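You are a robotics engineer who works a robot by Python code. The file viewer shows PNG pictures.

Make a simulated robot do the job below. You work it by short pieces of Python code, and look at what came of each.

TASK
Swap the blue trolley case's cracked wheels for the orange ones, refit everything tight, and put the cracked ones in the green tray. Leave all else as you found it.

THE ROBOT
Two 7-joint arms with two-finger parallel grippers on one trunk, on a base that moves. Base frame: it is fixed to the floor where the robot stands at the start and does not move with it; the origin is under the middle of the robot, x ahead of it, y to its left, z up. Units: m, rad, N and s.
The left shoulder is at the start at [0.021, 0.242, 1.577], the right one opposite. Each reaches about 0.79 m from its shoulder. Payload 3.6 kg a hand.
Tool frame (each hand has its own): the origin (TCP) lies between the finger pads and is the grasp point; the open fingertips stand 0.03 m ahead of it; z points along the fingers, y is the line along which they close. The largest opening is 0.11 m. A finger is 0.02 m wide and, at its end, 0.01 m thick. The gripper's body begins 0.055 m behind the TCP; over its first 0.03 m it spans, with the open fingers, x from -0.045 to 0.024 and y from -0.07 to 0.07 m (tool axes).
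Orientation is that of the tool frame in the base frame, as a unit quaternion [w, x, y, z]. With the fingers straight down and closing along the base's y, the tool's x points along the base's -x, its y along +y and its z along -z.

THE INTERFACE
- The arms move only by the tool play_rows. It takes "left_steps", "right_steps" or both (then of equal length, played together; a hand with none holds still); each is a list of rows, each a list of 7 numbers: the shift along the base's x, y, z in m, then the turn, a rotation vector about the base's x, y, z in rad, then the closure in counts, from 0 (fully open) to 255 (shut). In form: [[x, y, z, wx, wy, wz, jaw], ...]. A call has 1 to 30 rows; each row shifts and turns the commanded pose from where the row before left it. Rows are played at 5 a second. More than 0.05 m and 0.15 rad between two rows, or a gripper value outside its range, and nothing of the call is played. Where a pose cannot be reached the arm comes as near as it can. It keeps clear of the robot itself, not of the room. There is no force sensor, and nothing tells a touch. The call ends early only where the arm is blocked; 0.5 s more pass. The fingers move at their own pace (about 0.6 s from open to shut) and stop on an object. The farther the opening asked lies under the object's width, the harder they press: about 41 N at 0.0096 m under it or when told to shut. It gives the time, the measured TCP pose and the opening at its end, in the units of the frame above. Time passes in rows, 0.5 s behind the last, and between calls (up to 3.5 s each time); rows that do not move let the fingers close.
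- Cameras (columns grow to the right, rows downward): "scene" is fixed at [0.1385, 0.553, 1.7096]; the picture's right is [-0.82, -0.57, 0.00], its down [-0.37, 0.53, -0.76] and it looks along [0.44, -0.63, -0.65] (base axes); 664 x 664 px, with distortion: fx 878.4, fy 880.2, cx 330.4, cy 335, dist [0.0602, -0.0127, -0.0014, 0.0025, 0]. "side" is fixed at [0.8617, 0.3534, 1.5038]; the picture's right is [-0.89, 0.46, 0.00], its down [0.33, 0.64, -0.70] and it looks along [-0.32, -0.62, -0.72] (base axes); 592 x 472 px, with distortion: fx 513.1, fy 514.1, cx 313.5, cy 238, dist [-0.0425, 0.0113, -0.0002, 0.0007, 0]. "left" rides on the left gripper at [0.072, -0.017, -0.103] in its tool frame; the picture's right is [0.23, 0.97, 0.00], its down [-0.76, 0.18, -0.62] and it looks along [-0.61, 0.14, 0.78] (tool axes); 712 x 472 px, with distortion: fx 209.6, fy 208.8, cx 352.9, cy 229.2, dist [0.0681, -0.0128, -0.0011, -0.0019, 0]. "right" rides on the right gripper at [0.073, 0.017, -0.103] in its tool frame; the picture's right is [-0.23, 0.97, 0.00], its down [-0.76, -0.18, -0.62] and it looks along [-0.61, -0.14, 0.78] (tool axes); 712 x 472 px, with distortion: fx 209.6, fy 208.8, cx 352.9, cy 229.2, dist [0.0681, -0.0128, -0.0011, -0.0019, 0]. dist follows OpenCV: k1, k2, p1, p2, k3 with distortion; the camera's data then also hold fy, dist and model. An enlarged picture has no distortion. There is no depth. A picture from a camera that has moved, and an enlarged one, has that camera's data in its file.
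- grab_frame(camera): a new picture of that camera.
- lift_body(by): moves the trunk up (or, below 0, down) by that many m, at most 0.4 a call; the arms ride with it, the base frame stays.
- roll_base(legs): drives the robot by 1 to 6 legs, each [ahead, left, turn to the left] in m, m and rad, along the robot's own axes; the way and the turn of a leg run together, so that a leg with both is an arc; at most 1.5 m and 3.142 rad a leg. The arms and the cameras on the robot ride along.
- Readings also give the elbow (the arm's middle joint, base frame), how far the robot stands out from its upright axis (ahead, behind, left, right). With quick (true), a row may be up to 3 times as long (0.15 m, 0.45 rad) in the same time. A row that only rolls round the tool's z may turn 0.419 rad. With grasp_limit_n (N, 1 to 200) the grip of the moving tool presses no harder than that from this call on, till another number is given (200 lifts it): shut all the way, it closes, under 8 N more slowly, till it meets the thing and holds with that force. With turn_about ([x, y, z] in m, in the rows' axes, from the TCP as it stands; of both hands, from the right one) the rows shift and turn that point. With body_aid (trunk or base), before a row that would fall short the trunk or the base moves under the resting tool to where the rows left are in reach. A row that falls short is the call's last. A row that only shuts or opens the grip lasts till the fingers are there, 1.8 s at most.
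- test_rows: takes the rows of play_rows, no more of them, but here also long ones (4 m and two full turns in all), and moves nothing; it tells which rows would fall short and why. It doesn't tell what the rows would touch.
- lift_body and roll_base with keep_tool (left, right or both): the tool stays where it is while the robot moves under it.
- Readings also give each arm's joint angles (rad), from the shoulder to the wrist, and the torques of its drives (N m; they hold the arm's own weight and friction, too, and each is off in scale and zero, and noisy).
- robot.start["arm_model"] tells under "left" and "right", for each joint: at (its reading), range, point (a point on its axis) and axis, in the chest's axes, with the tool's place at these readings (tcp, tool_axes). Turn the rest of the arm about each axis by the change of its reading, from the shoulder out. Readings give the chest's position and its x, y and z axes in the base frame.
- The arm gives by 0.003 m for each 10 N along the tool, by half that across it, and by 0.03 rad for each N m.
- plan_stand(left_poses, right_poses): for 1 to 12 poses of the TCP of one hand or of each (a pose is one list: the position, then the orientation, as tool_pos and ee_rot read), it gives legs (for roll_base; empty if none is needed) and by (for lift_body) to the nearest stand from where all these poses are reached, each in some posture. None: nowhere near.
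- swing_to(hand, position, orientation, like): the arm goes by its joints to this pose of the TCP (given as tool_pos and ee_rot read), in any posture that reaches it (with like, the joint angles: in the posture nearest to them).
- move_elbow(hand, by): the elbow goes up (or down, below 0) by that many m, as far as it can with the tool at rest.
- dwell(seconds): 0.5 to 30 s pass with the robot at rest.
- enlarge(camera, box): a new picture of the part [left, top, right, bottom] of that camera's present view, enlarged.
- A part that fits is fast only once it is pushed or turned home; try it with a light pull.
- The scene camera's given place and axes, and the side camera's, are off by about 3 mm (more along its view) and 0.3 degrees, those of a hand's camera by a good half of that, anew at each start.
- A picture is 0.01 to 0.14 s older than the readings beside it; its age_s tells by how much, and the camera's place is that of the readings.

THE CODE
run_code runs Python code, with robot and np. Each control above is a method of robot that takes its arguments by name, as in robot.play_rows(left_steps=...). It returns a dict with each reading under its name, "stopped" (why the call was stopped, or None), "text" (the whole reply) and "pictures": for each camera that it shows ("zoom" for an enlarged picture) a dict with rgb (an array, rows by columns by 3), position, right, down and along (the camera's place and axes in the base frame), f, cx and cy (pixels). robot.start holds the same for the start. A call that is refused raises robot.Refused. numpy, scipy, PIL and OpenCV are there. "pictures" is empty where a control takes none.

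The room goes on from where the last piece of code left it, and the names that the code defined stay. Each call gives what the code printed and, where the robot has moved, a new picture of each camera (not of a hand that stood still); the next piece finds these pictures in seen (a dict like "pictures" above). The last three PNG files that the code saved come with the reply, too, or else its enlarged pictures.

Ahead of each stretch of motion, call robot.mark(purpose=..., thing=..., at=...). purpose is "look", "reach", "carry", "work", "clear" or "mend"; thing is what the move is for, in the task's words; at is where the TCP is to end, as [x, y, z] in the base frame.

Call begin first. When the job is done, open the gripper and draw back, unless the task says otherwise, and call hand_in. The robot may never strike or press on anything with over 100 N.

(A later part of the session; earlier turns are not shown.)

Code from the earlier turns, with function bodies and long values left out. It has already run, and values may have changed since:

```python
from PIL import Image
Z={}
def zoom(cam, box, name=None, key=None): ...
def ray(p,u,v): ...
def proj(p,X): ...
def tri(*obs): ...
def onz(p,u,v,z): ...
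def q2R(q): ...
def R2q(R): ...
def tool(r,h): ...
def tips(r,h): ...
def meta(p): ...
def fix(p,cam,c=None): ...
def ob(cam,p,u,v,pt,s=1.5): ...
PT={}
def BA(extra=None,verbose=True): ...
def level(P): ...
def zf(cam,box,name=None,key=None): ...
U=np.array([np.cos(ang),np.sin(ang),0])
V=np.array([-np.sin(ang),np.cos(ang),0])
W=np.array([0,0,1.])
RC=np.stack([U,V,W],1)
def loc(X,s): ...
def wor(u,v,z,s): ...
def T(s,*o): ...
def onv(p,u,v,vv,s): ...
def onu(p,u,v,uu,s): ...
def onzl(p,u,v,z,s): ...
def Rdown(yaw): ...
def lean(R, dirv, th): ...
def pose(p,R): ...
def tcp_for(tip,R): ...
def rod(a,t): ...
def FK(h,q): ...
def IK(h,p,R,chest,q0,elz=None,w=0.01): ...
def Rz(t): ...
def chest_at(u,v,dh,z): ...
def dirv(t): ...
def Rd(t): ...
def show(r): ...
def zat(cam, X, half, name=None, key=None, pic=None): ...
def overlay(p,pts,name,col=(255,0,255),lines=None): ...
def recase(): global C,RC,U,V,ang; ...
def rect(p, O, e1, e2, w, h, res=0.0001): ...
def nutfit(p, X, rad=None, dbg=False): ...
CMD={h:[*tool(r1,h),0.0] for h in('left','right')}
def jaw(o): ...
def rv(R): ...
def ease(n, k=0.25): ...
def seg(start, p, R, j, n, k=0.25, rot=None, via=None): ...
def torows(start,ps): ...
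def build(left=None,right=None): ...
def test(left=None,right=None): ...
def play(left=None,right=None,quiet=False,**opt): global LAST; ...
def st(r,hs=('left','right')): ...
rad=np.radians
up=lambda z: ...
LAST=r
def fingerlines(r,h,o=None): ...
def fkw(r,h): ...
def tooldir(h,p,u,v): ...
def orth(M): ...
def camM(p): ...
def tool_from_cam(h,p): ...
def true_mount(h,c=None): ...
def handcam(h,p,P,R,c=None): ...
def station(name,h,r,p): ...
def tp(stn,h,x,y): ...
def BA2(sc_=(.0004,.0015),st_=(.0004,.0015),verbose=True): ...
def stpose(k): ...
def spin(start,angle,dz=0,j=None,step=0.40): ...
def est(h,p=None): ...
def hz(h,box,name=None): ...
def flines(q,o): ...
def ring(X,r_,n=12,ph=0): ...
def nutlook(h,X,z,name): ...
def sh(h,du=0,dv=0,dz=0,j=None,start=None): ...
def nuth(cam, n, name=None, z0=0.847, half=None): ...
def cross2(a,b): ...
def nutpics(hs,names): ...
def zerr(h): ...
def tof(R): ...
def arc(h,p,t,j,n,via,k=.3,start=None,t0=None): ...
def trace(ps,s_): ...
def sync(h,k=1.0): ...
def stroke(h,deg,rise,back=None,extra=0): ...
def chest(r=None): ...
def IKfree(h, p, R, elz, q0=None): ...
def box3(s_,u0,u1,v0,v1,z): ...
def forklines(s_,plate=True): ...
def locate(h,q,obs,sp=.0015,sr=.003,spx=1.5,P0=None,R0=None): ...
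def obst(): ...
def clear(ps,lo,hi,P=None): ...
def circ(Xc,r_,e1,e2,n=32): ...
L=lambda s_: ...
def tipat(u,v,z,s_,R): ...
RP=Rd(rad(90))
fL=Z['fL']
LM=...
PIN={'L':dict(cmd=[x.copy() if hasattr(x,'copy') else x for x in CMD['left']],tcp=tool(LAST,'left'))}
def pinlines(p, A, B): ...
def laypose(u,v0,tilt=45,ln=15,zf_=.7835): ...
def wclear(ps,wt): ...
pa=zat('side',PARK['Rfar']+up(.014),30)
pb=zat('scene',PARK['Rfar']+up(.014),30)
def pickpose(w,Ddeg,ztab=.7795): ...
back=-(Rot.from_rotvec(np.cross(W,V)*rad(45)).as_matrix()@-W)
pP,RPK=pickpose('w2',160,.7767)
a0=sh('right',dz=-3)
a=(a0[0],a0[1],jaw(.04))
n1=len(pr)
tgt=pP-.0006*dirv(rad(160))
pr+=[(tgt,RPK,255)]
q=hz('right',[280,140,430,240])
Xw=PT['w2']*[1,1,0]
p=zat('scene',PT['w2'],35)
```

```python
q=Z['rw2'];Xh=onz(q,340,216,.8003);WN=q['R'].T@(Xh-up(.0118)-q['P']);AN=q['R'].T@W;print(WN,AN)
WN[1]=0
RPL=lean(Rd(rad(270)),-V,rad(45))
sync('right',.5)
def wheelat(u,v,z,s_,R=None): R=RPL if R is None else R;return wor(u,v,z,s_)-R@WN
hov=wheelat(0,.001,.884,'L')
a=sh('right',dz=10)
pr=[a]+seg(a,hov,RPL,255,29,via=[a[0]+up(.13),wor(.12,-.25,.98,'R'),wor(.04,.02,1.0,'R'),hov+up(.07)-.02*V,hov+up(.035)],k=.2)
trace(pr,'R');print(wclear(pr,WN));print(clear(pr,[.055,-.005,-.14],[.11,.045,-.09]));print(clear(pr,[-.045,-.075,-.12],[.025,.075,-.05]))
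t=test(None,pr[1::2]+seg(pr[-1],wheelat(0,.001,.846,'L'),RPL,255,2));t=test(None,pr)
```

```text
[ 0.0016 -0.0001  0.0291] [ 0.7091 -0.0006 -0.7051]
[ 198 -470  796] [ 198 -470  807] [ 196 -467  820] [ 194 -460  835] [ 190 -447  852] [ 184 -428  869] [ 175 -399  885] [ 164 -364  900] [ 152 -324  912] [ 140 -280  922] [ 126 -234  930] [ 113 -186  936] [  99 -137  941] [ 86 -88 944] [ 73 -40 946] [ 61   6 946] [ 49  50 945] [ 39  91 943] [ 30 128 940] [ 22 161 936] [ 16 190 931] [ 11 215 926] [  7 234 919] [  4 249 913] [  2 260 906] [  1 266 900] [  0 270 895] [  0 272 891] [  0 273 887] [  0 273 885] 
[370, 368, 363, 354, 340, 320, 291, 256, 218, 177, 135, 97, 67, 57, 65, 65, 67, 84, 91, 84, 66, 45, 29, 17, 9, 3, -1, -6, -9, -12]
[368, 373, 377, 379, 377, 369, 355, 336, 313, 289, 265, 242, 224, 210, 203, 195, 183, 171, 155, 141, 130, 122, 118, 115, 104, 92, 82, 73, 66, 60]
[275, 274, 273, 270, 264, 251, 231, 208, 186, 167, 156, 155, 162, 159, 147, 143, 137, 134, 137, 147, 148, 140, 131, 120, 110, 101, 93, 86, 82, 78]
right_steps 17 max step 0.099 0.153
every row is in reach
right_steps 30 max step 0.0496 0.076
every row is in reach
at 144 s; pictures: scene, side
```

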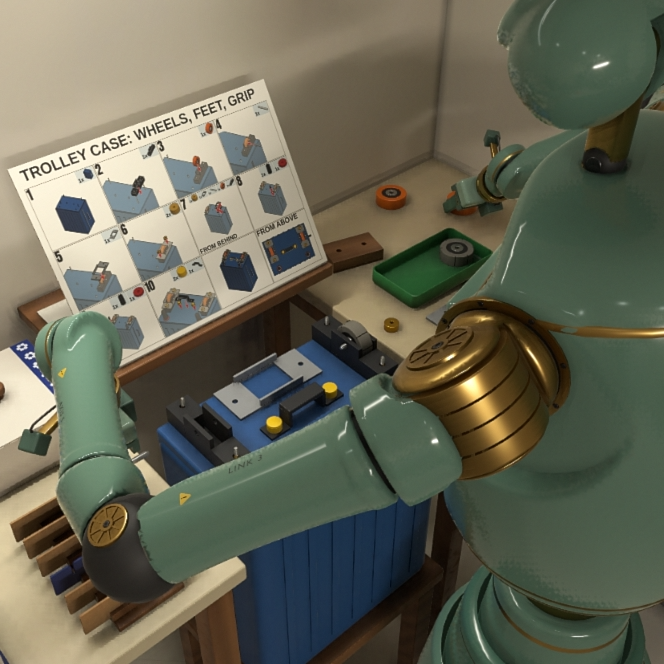

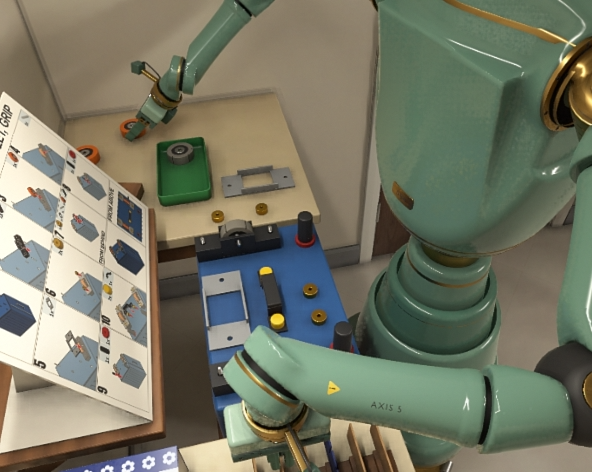

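```python
robot.mark(purpose='carry',thing="the first orange wheel into the left fork",at=list(map(float,wheelat(0,.001,.846,'L'))))
r=play(None,pr)
def wheellines(Xc,ax):
    e1=np.cross(ax,W);e1/=np.linalg.norm(e1);e2=np.cross(e1,ax)
    return [circ(Xc+s_*.011*ax,.03,e1,e2,48) for s_ in(-1,1)]
q=hz('right',[280,140,430,240]);Z['rw3']=q
Image.fromarray(np.hstack([Z['rw2']['rgb'],q['rgb']])).save('a.png')
Xc=q['P']+q['R']@WN;ax=q['R']@AN;print(loc(Xc,'L')*1000,ax@RC)
p=zat('scene',wor(0,0,.862,'L'),45,None,'sw');overlay(p,[],'b.png',lines=forklines('L',False)+wheellines(Xc,ax))
q2=hz('right',[230,70,480,236]);Z['rw4']=q2;overlay(q2,[],'c.png',lines=forklines('L',False))
```

```text
t=151.0 right tip[L] [  0.5   4.  883.9] err [ 0.5  1.2 -0.6] rot [ 2.  7. -5.] open 0.0584 
    q [0.96, 0.173, -1.154, 1.546, 1.299, -1.148, 0.099] tq [13.59, -2.27, 5.47, 5.11, 0.1, 0.45, -0.08] elb [ -74. -159. 1009.]
[  1.2561   2.0774 883.8329] [-0.0036 -1.     -0.0042]
at 151 s; pictures: scene, right, side, a.png, b.png, c.png
```

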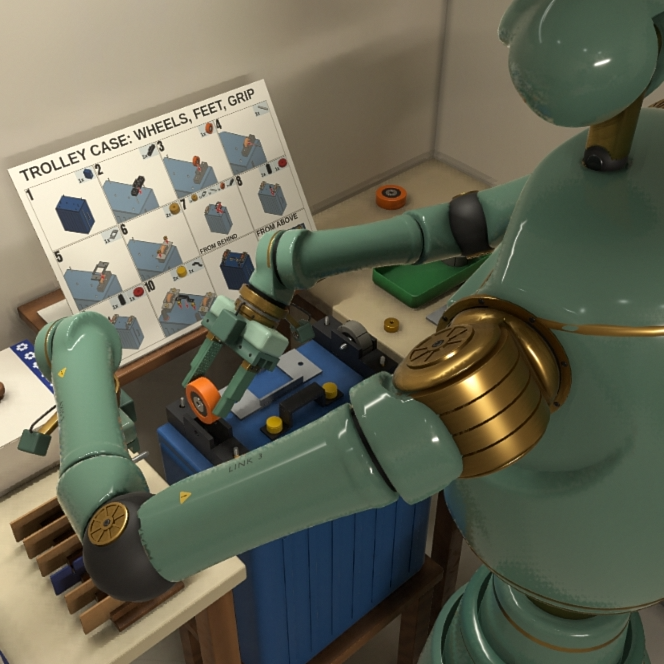

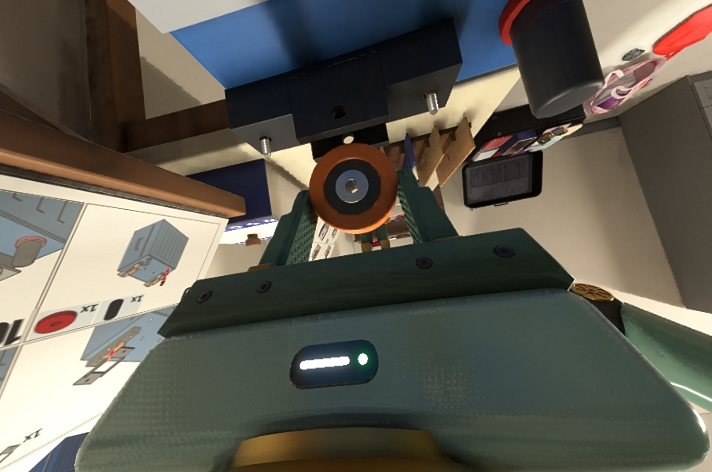

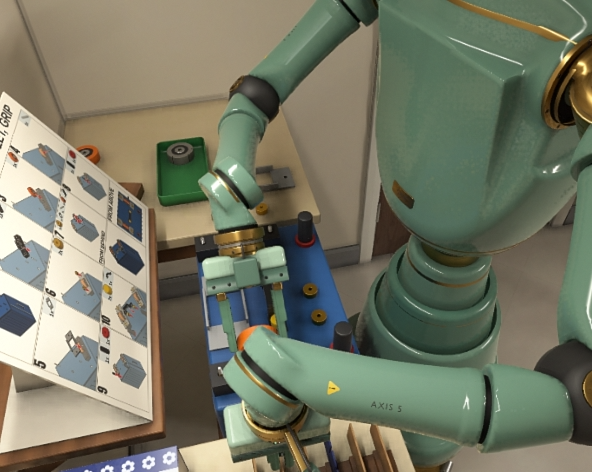

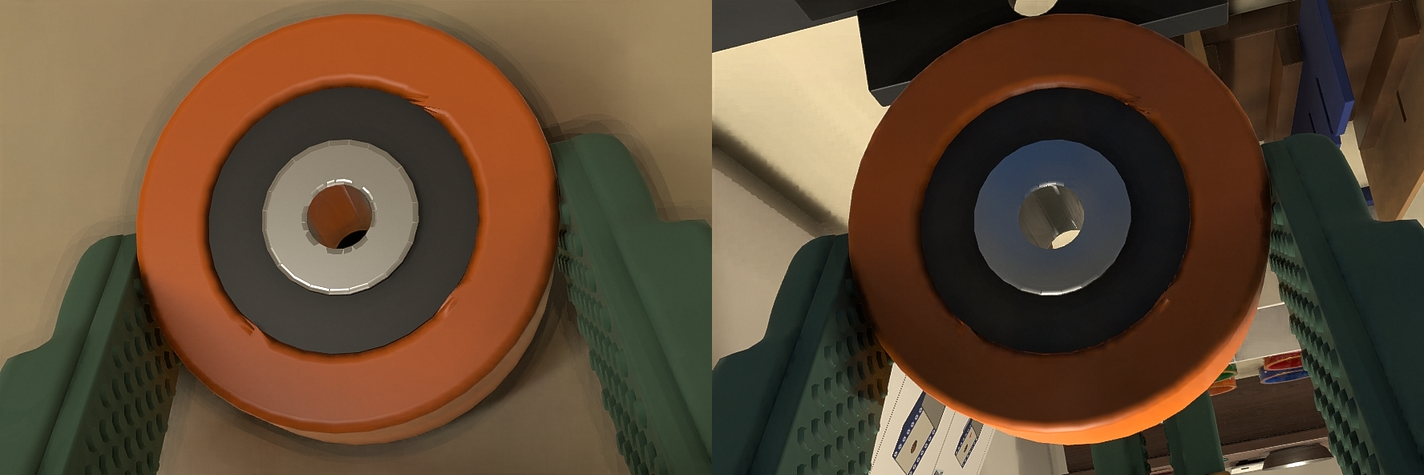

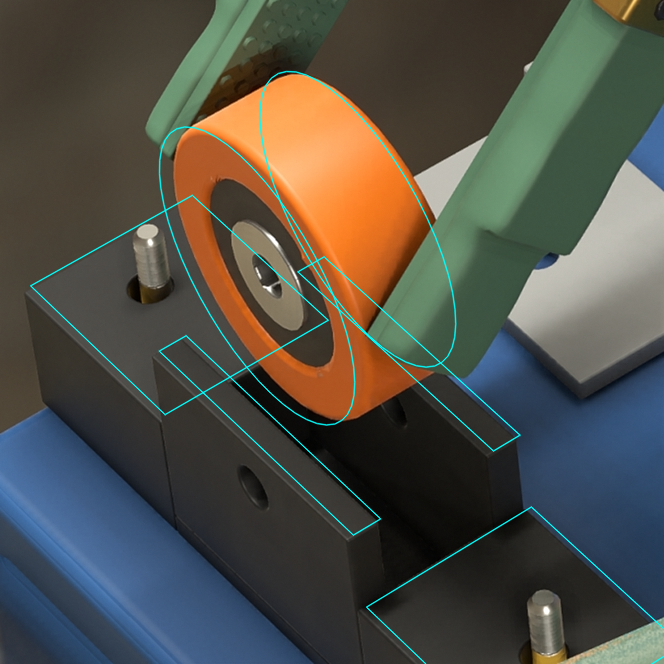

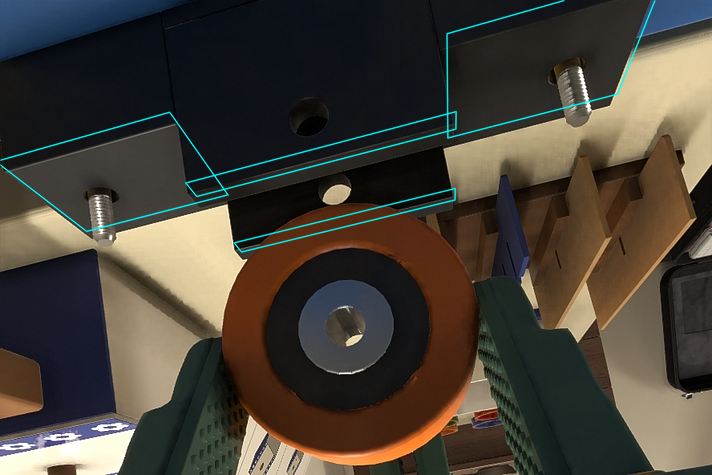

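```python
sw=Z['sw']
print('cheeks',[onzl(sw,*p,.8455,'L').tolist() for p in[(153,355),(339,541),(378,523),(517,438)]])
print('block',[onzl(sw,*p,.8275,'L').tolist() for p in[(26,290),(161,416),(359,611),(525,512)]])
print('studs',T('L',(sw,147,232),(fL,87,260)),T('L',(sw,544,597),(fL,499,171)))
LM['Lsf']=tri((sw,147,232),(fL,87,260))[0];LM['Lsn']=tri((sw,544,597),(fL,499,171))[0]
print('hole',onu(sw,254,487,0,'L'),onv(sw,254,487,.0203,'L'))
c=locate('right',Z['rw4'],[(LM['Lsf'],104,240),(LM['Lsn'],578,119)])
print('hub -v face',(loc(c['P']+c['R']@(WN+.0118*AN),'L')*1000).round(1),proj(c,c['P']+c['R']@(WN+.0118*AN)))
print('inner hole',onv(c,309,117,-.0175,'L'),'outer hole',onv(c,335,189,.014,'L'))
Xf=c['P']+c['R']@(WN-.0118*AN);print('hub +v face pred',(loc(Xf,'L')*1000).round(1),'scene u-plane',onu(sw,267,274,loc(Xf,'L')[0],'L'),'z-plane',onzl(sw,267,274,Xf[2],'L'))
```

```text
cheeks [[30.8, 19.8, 845.5], [-29.8, 21.1, 845.5], [-30.9, 13.3, 845.5], [-30.6, -18.0, 845.5]]
block [[76.9, 19.6, 827.5], [32.5, 19.2, 827.5], [-31.6, 19.9, 827.5], [-32.0, -17.2, 827.5]]
studs (array([ 61.9,   0.3, 841.7]), [0.12, 0.12]) (array([-62.4,  -0.1, 842.3]), [0.13, 0.13])
hole [ -0.   20.  834.9] [ -0.6  20.3 835.5]
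right vs est [-1.4 -2.2  0.1] [-0.6  1.2 -0.4] vs CMD [-0.  -1.2 -0.1] [ 0.8  7.6 -4.6] res [-0.7 -0.4  0.9  0.2]
hub -v face [ -0.2 -12.  883.8] [[346.0184 325.9818]]
inner hole [ -0.7 -17.5 836. ] outer hole [ -0.7  14.  836. ]
hub +v face pred [ -0.1  11.6 883.9] scene u-plane [ -0.1  11.5 884.4] z-plane [  0.3  11.2 883.9]
at 151 s; pictures: none, as the robot has not moved
```

```python
a=sh('right',-.4,1.4,-4)
r=play(None,[a]+seg(a,a[0]-up(.020),RPL,255,4))
p=zat('scene',wor(0,0,.85,'L'),35,None,'sw');q2=hz('right',[230,100,480,266]);Z['rw4']=q2
Xc=wor(-.0004,.0011,.860,'L');overlay(p,[Xc+.0118*V],'a.png',lines=wheellines(Xc,V));overlay(q2,[LM['Lsf'],LM['Lsn']],'b.png')
```

```text
t=152.8 right tip[L] [  0.4   4.4 860.8] err [0.8 0.3 0.4] rot [-2.  5. -5.] open 0.0584 
    q [0.925, 0.161, -1.162, 1.492, 1.271, -1.094, 0.037] tq [13.49, -2.3, 5.34, 5.51, 0.23, 0.5, -0.04] elb [ -79. -156. 1003.]
at 153 s; pictures: scene, right, side, a.png, b.png
```

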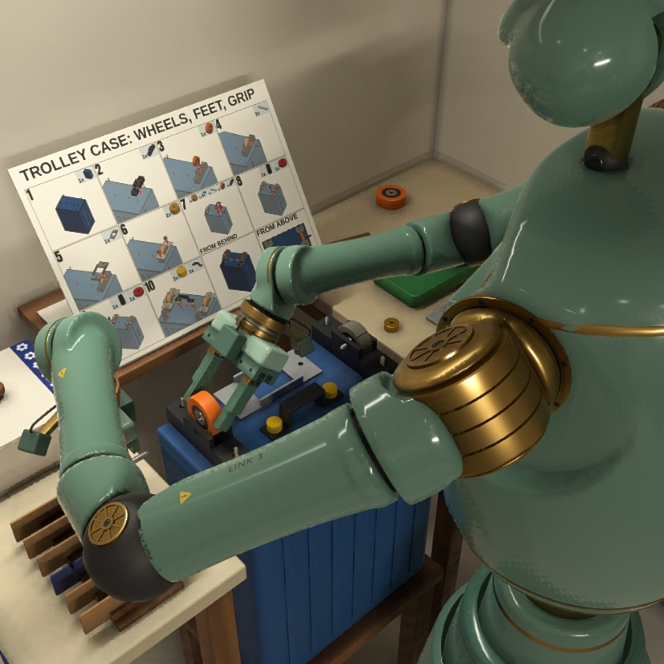

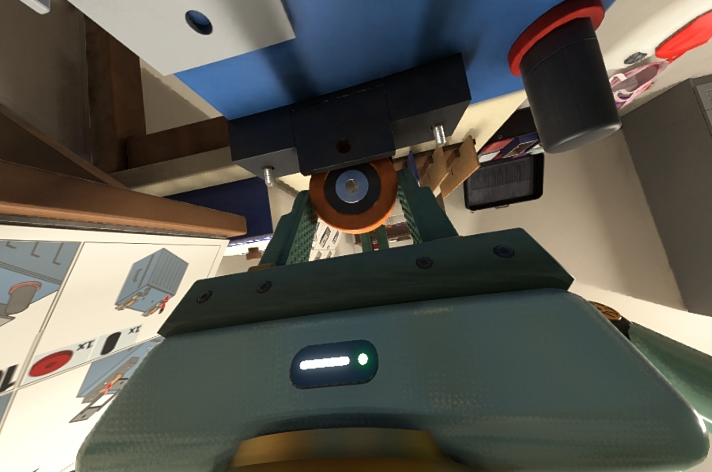

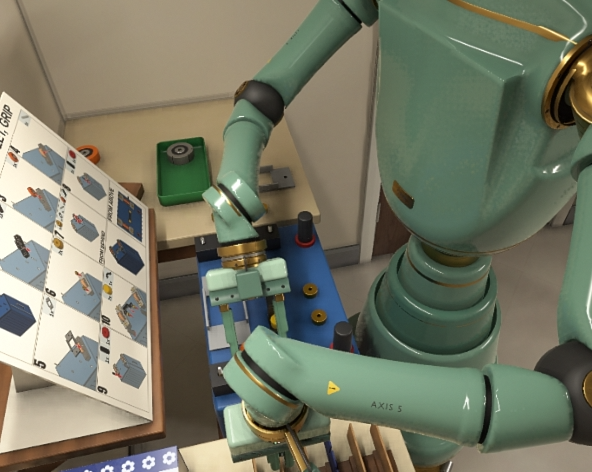

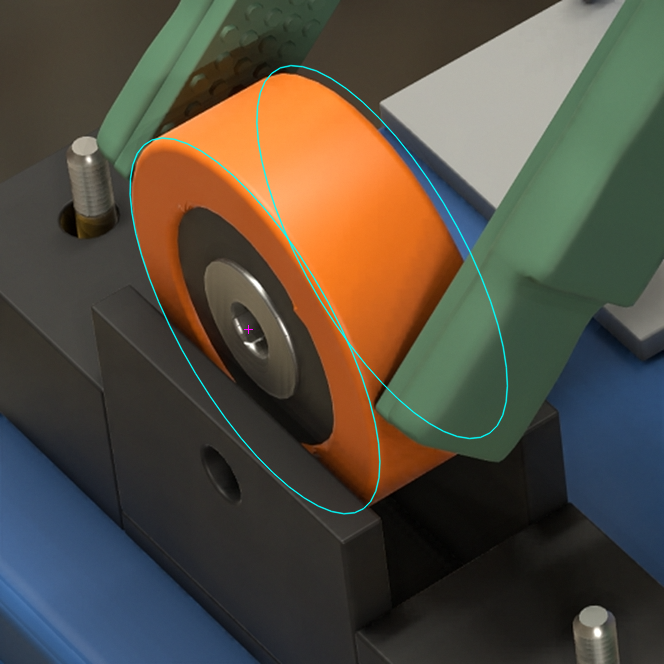

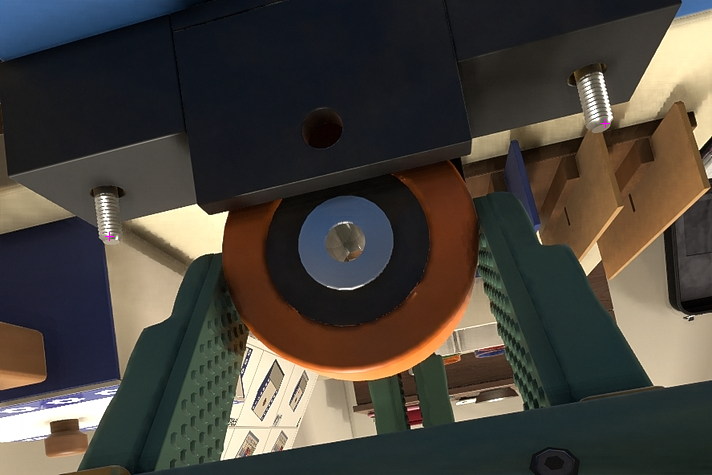

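```python
pr=seg(CMD['right'],CMD['right'][0]-up(.0132),RPL,255,4)
r=play(None,pr)
p0=zat('scene',wor(0,0,.85,'L'),35)
r=play(None,[sh('right',j=jaw(.068))])
p=zat('scene',wor(0,0,.85,'L'),35,None,'sw');q2=hz('right',[230,110,480,276]);Z['rw4']=q2
Xc=wor(-.0004,.0011,.8338,'L');overlay(p,[],'a.png',lines=wheellines(Xc,V));Image.fromarray(np.hstack([p0['rgb'],np.array(Image.open('a.png'))])).save('a.png');overlay(q2,[LM['Lsf'],LM['Lsn']],'b.png')
```

```text
t=153.9 right tip[L] [  0.8   5.7 848. ] err [1.2 1.6 0.8] rot [-2.  5. -5.] open 0.0584 
    q [0.908, 0.154, -1.168, 1.463, 1.258, -1.065, 0.003] tq [13.52, -3.44, 5.09, 5.67, 0.12, 0.53, -0.06] elb [ -83. -159.  998.]
t=154.6 right tip[L] [  0.9   5.5 848.2] err [1.4 1.4 0.9] rot [-2.  6. -3.] open 0.0675 
    q [0.908, 0.154, -1.168, 1.461, 1.26, -1.065, 0.002] tq [13.68, -2.61, 4.87, 5.61, 0.17, 0.45, -0.12] elb [ -83. -159.  998.]
at 155 s; pictures: scene, right, side, a.png, b.png
```

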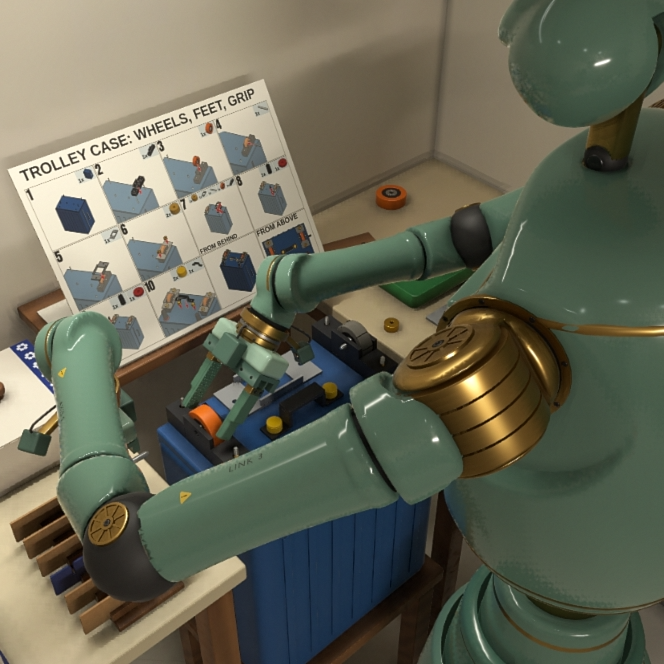

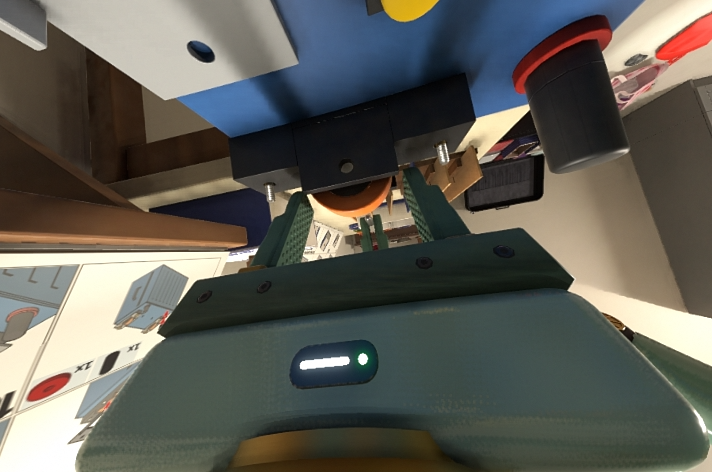

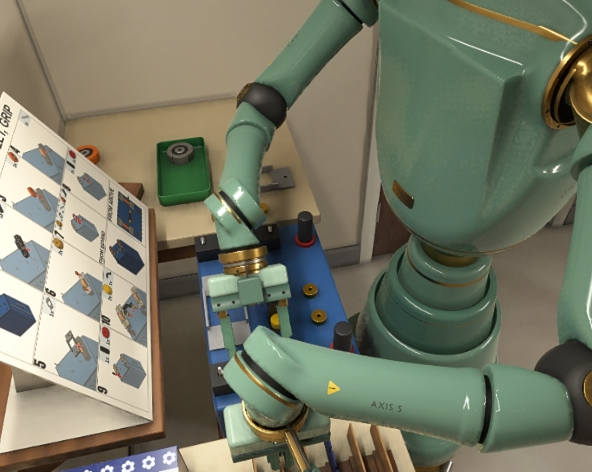

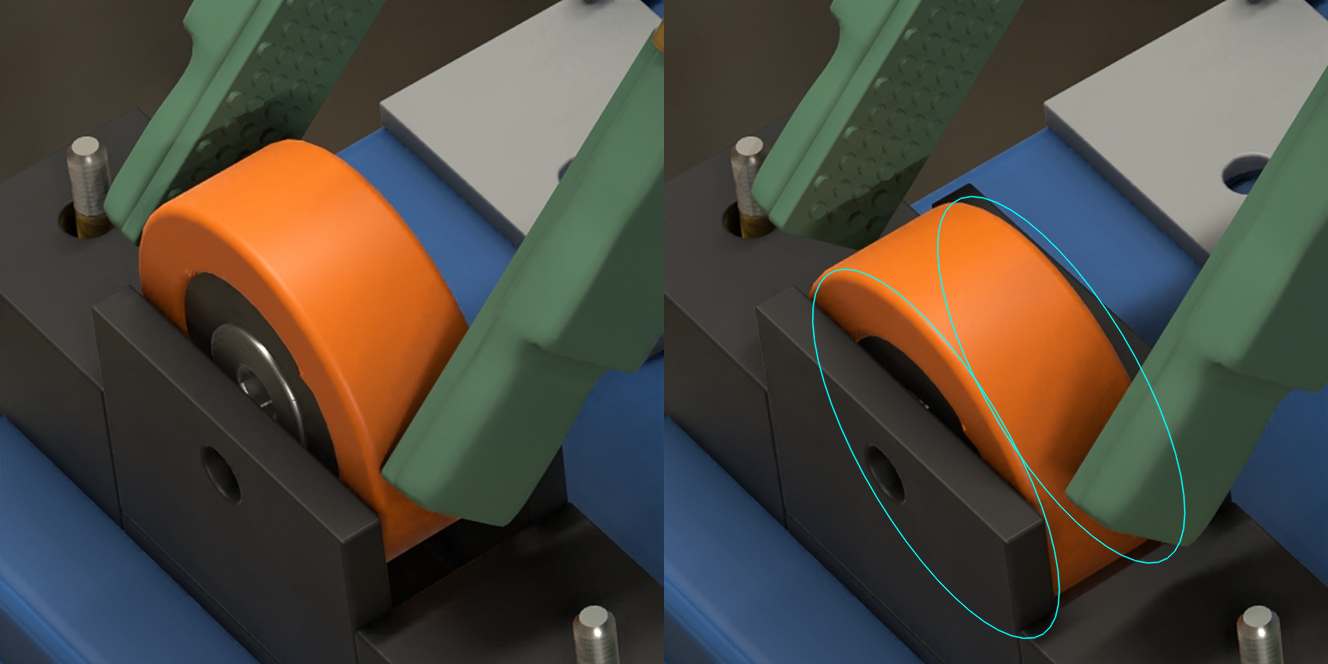

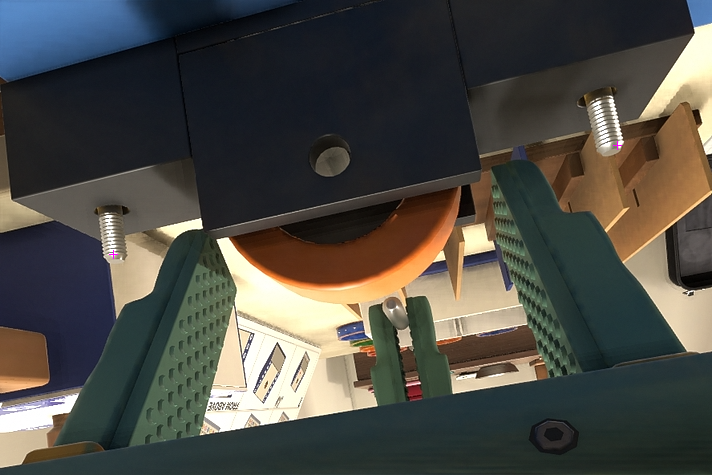

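```python
c=locate('right',Z['rw4'],[(LM['Lsf'],114,258),(LM['Lsn'],610,149)])
print('hole',onv(c,330,155,-.0178,'L'))
pts=[onv(c,*p,-.0099,'L') for p in[(282,229),(402,203),(340,244)]];print('black ring',pts)
def circ3(P):
    P=np.array(P)[:,[0,2]];A=np.c_[2*P,np.ones(len(P))];s=np.linalg.lstsq(A,(P**2).sum(1),rcond=None)[0];return s[:2].round(1),round(np.sqrt(s[2]+s[0]**2+s[1]**2),1)
print(circ3(pts))
q3=hz('right',[325,150,370,180],'a.png')
q4=hz('right',[340,200,400,240],None);q4=handcam('right',q4,c['P'],c['R'])
PL_,RL_=est('left');tipL=PL_+RL_[:,2]*.03;print(loc(tipL,'L')*1000)
A_=tipL+up(.008)-.0577*V;B_=A_+.0568*V
overlay(q4,[],'b.png',lines=pinlines(q4,A_,B_))
p=zat('scene',A_+.02*V,26);overlay(p,[],'c.png',lines=pinlines(p,A_,B_))
```

```text
right vs est [-0.9 -1.6 -0.2] [-0.2  1.4 -0.4] vs CMD [-0.4 -0.4  0.4] [-1.1  7.1 -3. ] res [-0.6 -0.7  0.6  0.5]
hole [ -0.6 -17.8 836.2]
black ring [array([ 14.3,  -9.9, 847.4]), array([-13.7,  -9.9, 847.5]), array([  1.6,  -9.9, 853.7])]
(array([  0.3, 835. ]), np.float64(18.7))
[  0.652  150.1455 842.9685]
at 155 s; pictures: a.png, b.png, c.png
```

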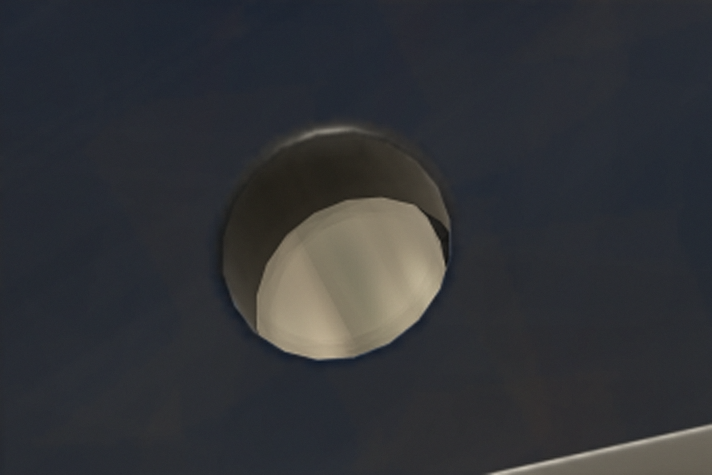

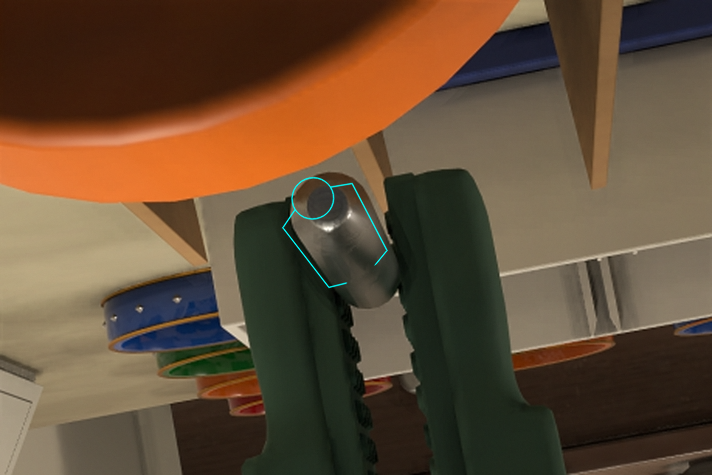

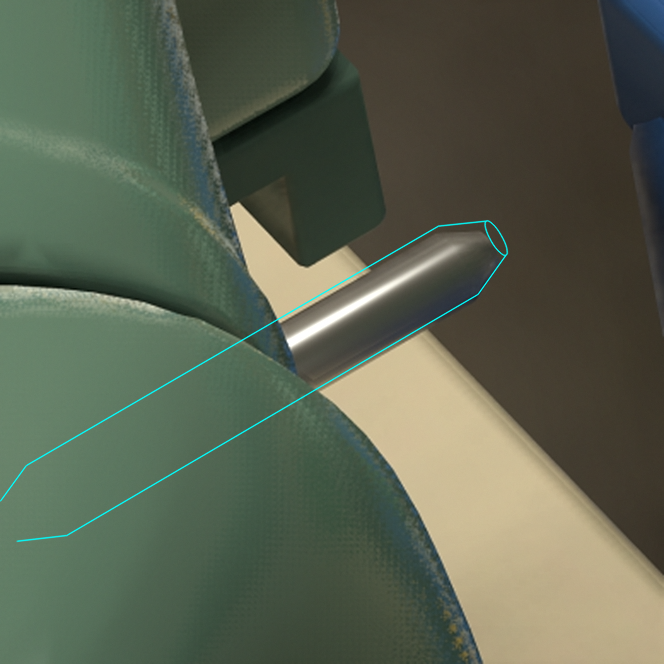

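```python
RV=Rd(0)
a=(CMD['right'][0]-RPL[:,2]*.014+up(.004),RPL,jaw(.068))
pr=[(CMD['right'][0]-RPL[:,2]*.005+up(.002),RPL,jaw(.068)),a]+seg(a,tipat(.02,-.125,.905,'R',RV),RV,jaw(.038),20,via=[a[0]-RPL[:,2]*.07+up(.02),wor(.02,.08,.97,'R')],k=.2)
c1=PIN['L']['cmd1'][0]
pl=[tuple(CMD['left'])]*2+seg(CMD['left'],c1,RP,255,12,via=[c1+.025*V])
trace(pr,'R');print(clear(pr,[.055,-.005,-.14],[.11,.045,-.09]));print(clear(pr,[-.011,-.05,-.05],[.011,.05,.03]));t=test(pl,pr)
if 'every row' in t['text']:
    robot.mark(purpose='carry',thing="the left axle pin back to its hole",at=list(map(float,c1)))
    r=play(pl,pr)
    p=zat('scene',wor(0,.04,.835,'L'),26,None,'pz2');Image.fromarray(np.hstack([Z['pz']['rgb'],p['rgb']])).save('a.png')
    q=hz('left',[253,145,453,278]);Image.fromarray(np.hstack([PIN['L']['img1']['rgb'],q['rgb']])).save('b.png');Z['lq']=q
    p=zat('side',wor(0,.05,.835,'L'),60);Image.fromarray(np.hstack([PIN['L']['side1']['rgb'],p['rgb']])).save('c.png');Z['sq']=p
```

```text
[  0 271 853] [  0 265 861] [ -1 261 866] [ -1 255 872] [ -1 247 879] [ -1 235 887] [ -1 221 895] [  0 206 902] [  1 189 908] [  2 171 914] [  3 151 918] [  5 129 921] [  7 106 923] [  9  81 924] [ 11  54 924] [ 13  26 923] [ 15  -4 921] [ 16 -35 917] [ 18 -65 914] [ 19 -91 910] [  20 -111  907] [  20 -125  905] 
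[28, 37, 43, 53, 66, 71, 71, 77, 88, 102, 116, 124, 131, 137, 142, 147, 152, 156, 159, 160, 161, 162]
[0, 0, 0, 8, 19, 32, 46, 60, 65, 70, 73, 78, 69, 54, 49, 51, 55, 56, 54, 56, 66, 76]
left_steps 22 max step 0.0082 0.0
right_steps 22 max step 0.0303 0.1
every row is in reach
t=159.5 left tip[L] [  0.7  82.  826.8] err [ 0.1 -0.3  0.3] rot [ 6. -2. -1.] open 0.0066 
    q [1.045, 0.639, -1.136, 1.59, 1.684, -1.934, -0.354] tq [14.0, 1.27, 6.33, 2.23, 0.0, -0.07, -0.25] elb [-251.  491. 1056.]
t=159.5 right tip[R] [  21.7 -123.7  904.7] err [ 1.6  1.5 -0.3] rot [-5. -5. -3.] open 0.0377 
    q [1.176, 1.011, -1.232, 2.11, 1.925, -1.976, -1.203] tq [11.1, 3.51, 5.97, 2.48, -0.06, -0.14, -0.14] elb [ -87. -394. 1122.]
at 159 s; pictures: scene, right, left, side, a.png, b.png, c.png
```

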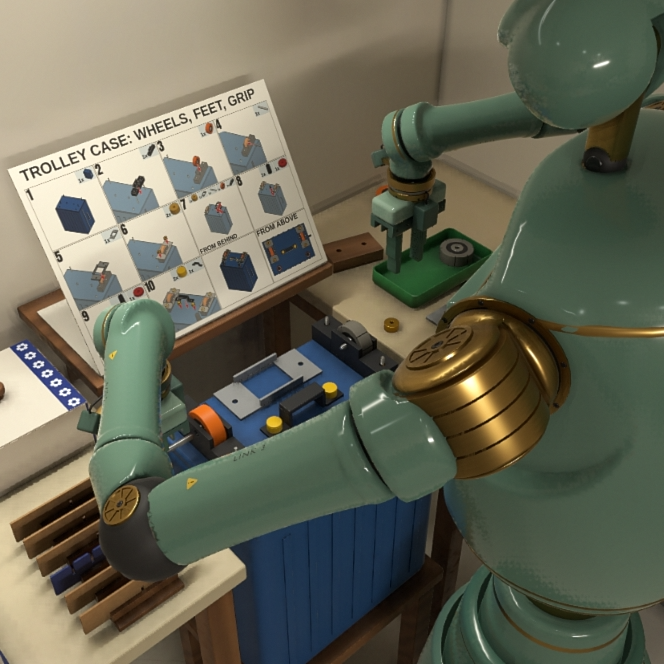

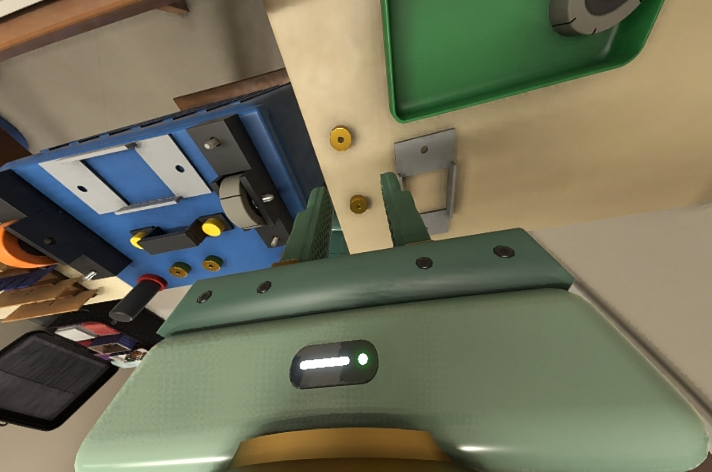

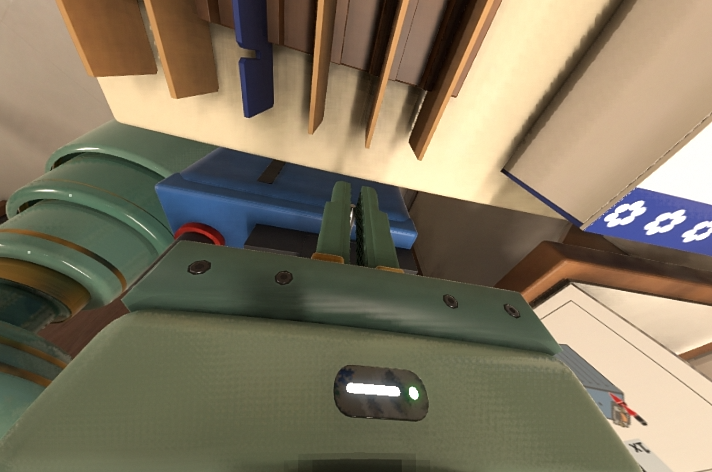

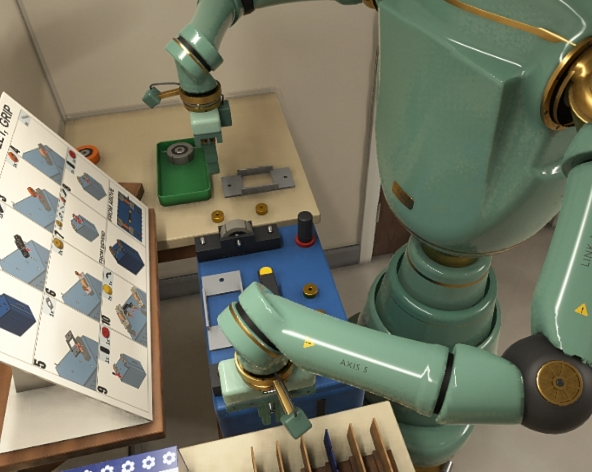

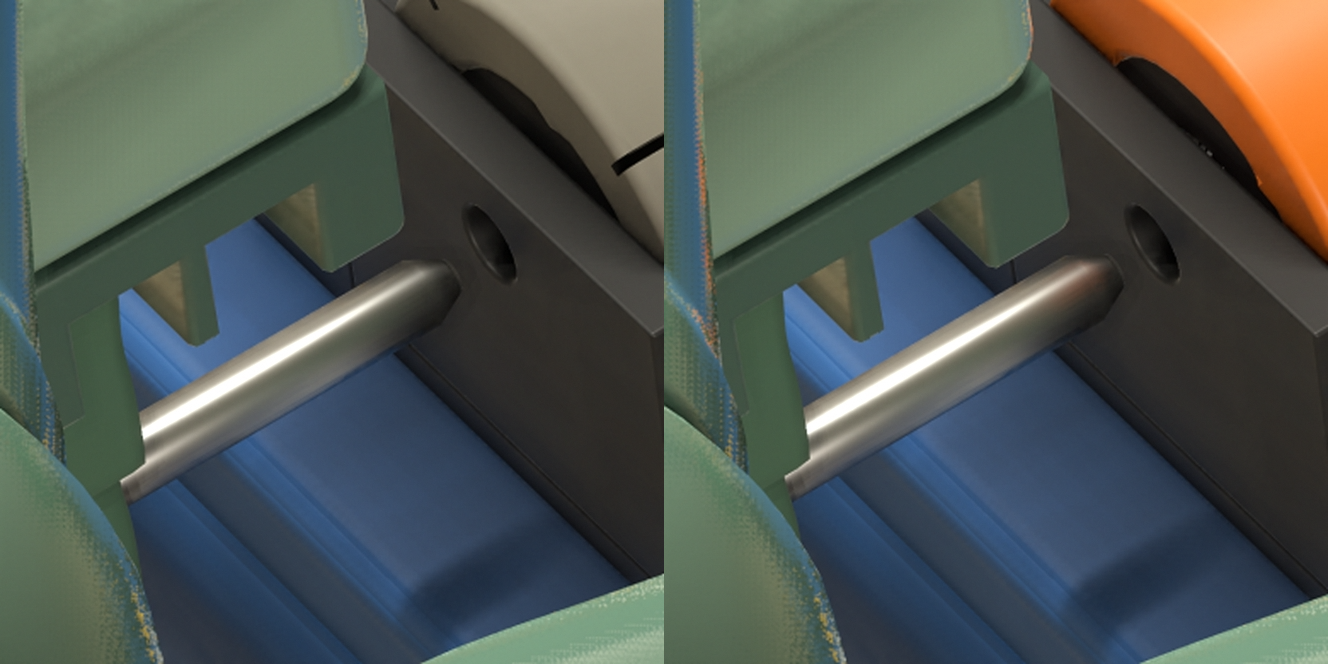

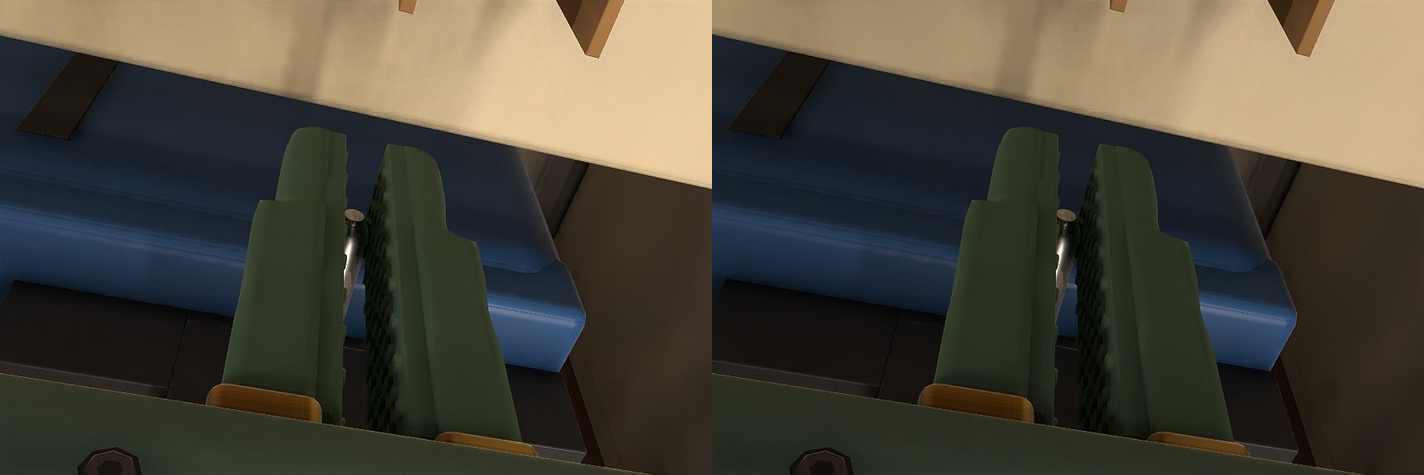

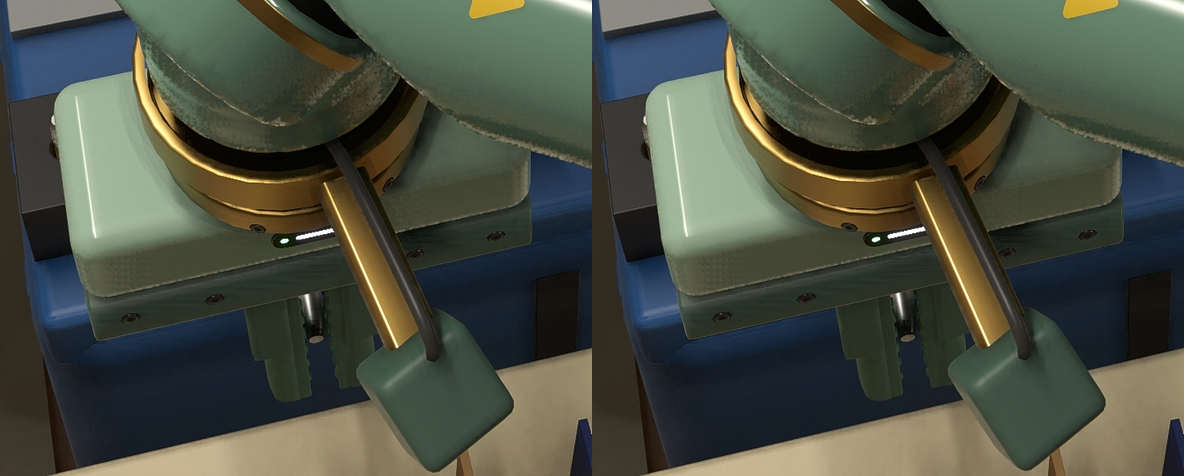

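```python
robot.mark(purpose='work',thing="push the left axle pin through fork and wheel",at=list(map(float,PIN['L']['cmd'][0])))
r=play(seg(CMD['left'],CMD['left'][0]-.024*V,RP,255,7))
p=zat('scene',wor(0,.02,.835,'L'),35,'a.png');q=hz('left',[253,145,453,278],'b.png')
```

```text
t=161.2 left tip[L] [  0.7  58.4 826. ] err [ 0.1  0.  -0.5] rot [ 8. -3. -1.] open 0.0066 
    q [1.054, 0.6, -1.161, 1.607, 1.682, -1.948, -0.288] tq [13.61, 0.58, 6.31, 2.56, 0.04, -0.03, -0.23] elb [-247.  483. 1055.]
at 161 s; pictures: scene, left, side, a.png, b.png
```

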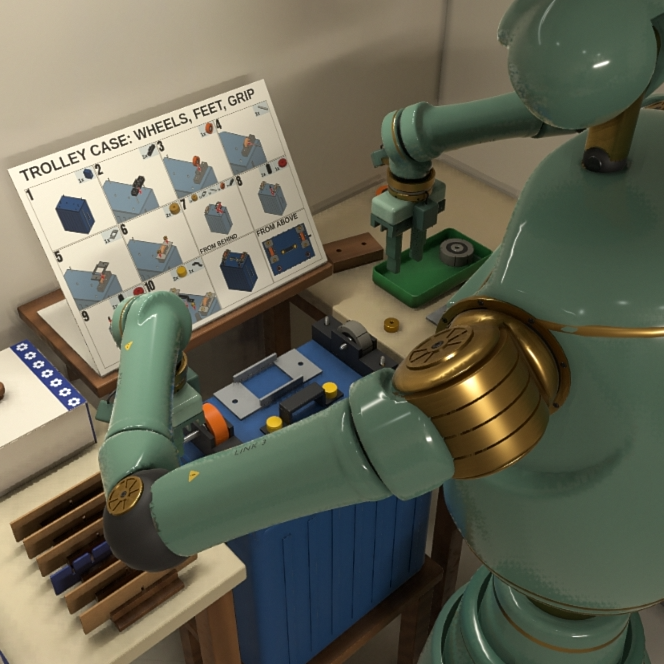

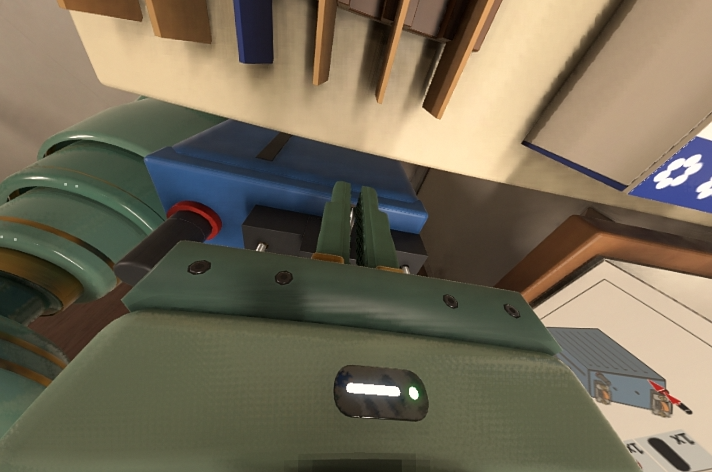

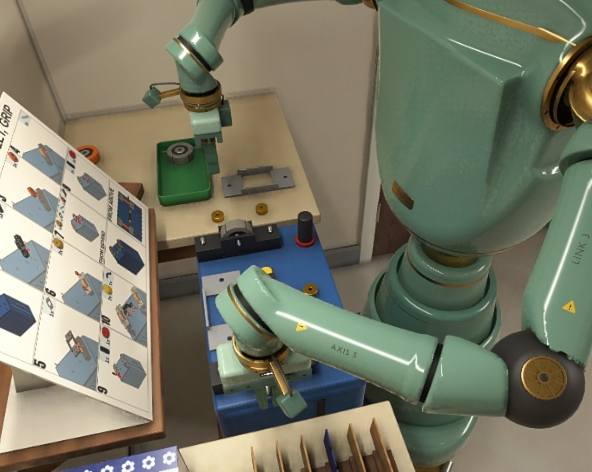

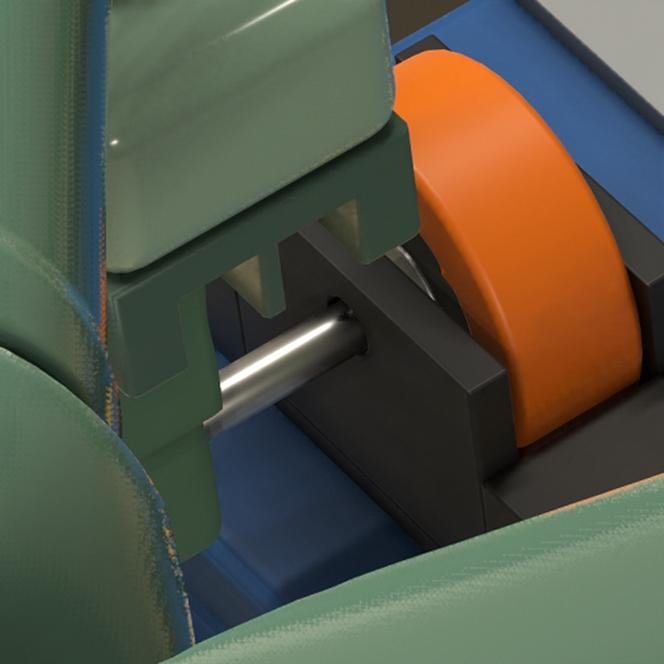

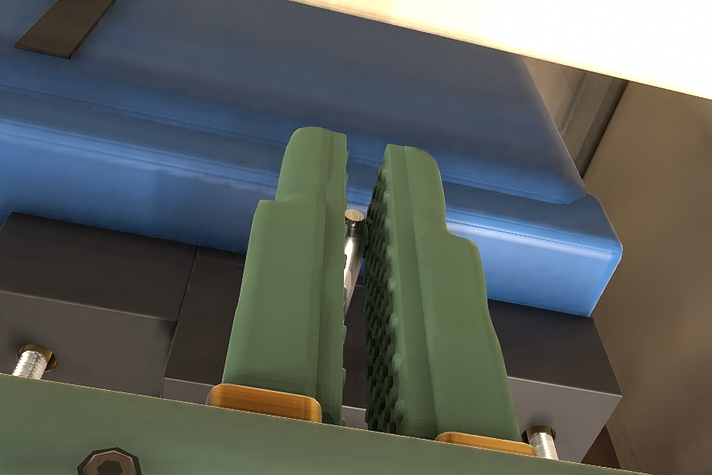

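```python
r=play(seg(CMD['left'],PIN['L']['cmd'][0],RP,255,8))
p=zat('scene',wor(0,.02,.835,'L'),40);Image.fromarray(np.hstack([PIN['L']['scene0']['rgb'],p['rgb']])).save('a.png');Z['sh']=p
q=hz('left',[253,145,453,278]);Image.fromarray(np.hstack([PIN['L']['img0']['rgb'],q['rgb']])).save('b.png')
p=zat('side',wor(0,.03,.835,'L'),50);Image.fromarray(np.hstack([PIN['L']['side0']['rgb'],p['rgb']])).save('c.png');Z['sd']=p
```

```text
t=163.2 left tip[L] [  0.2  31.3 826.1] err [-0.4  2.1 -0.4] rot [ 6. -2. -1.] open 0.0066 
    q [1.065, 0.546, -1.192, 1.616, 1.681, -1.963, -0.213] tq [14.38, 0.27, 6.33, 2.33, 0.0, 0.02, -0.28] elb [-235.  468. 1050.]
at 163 s; pictures: scene, left, side, a.png, b.png, c.png
```

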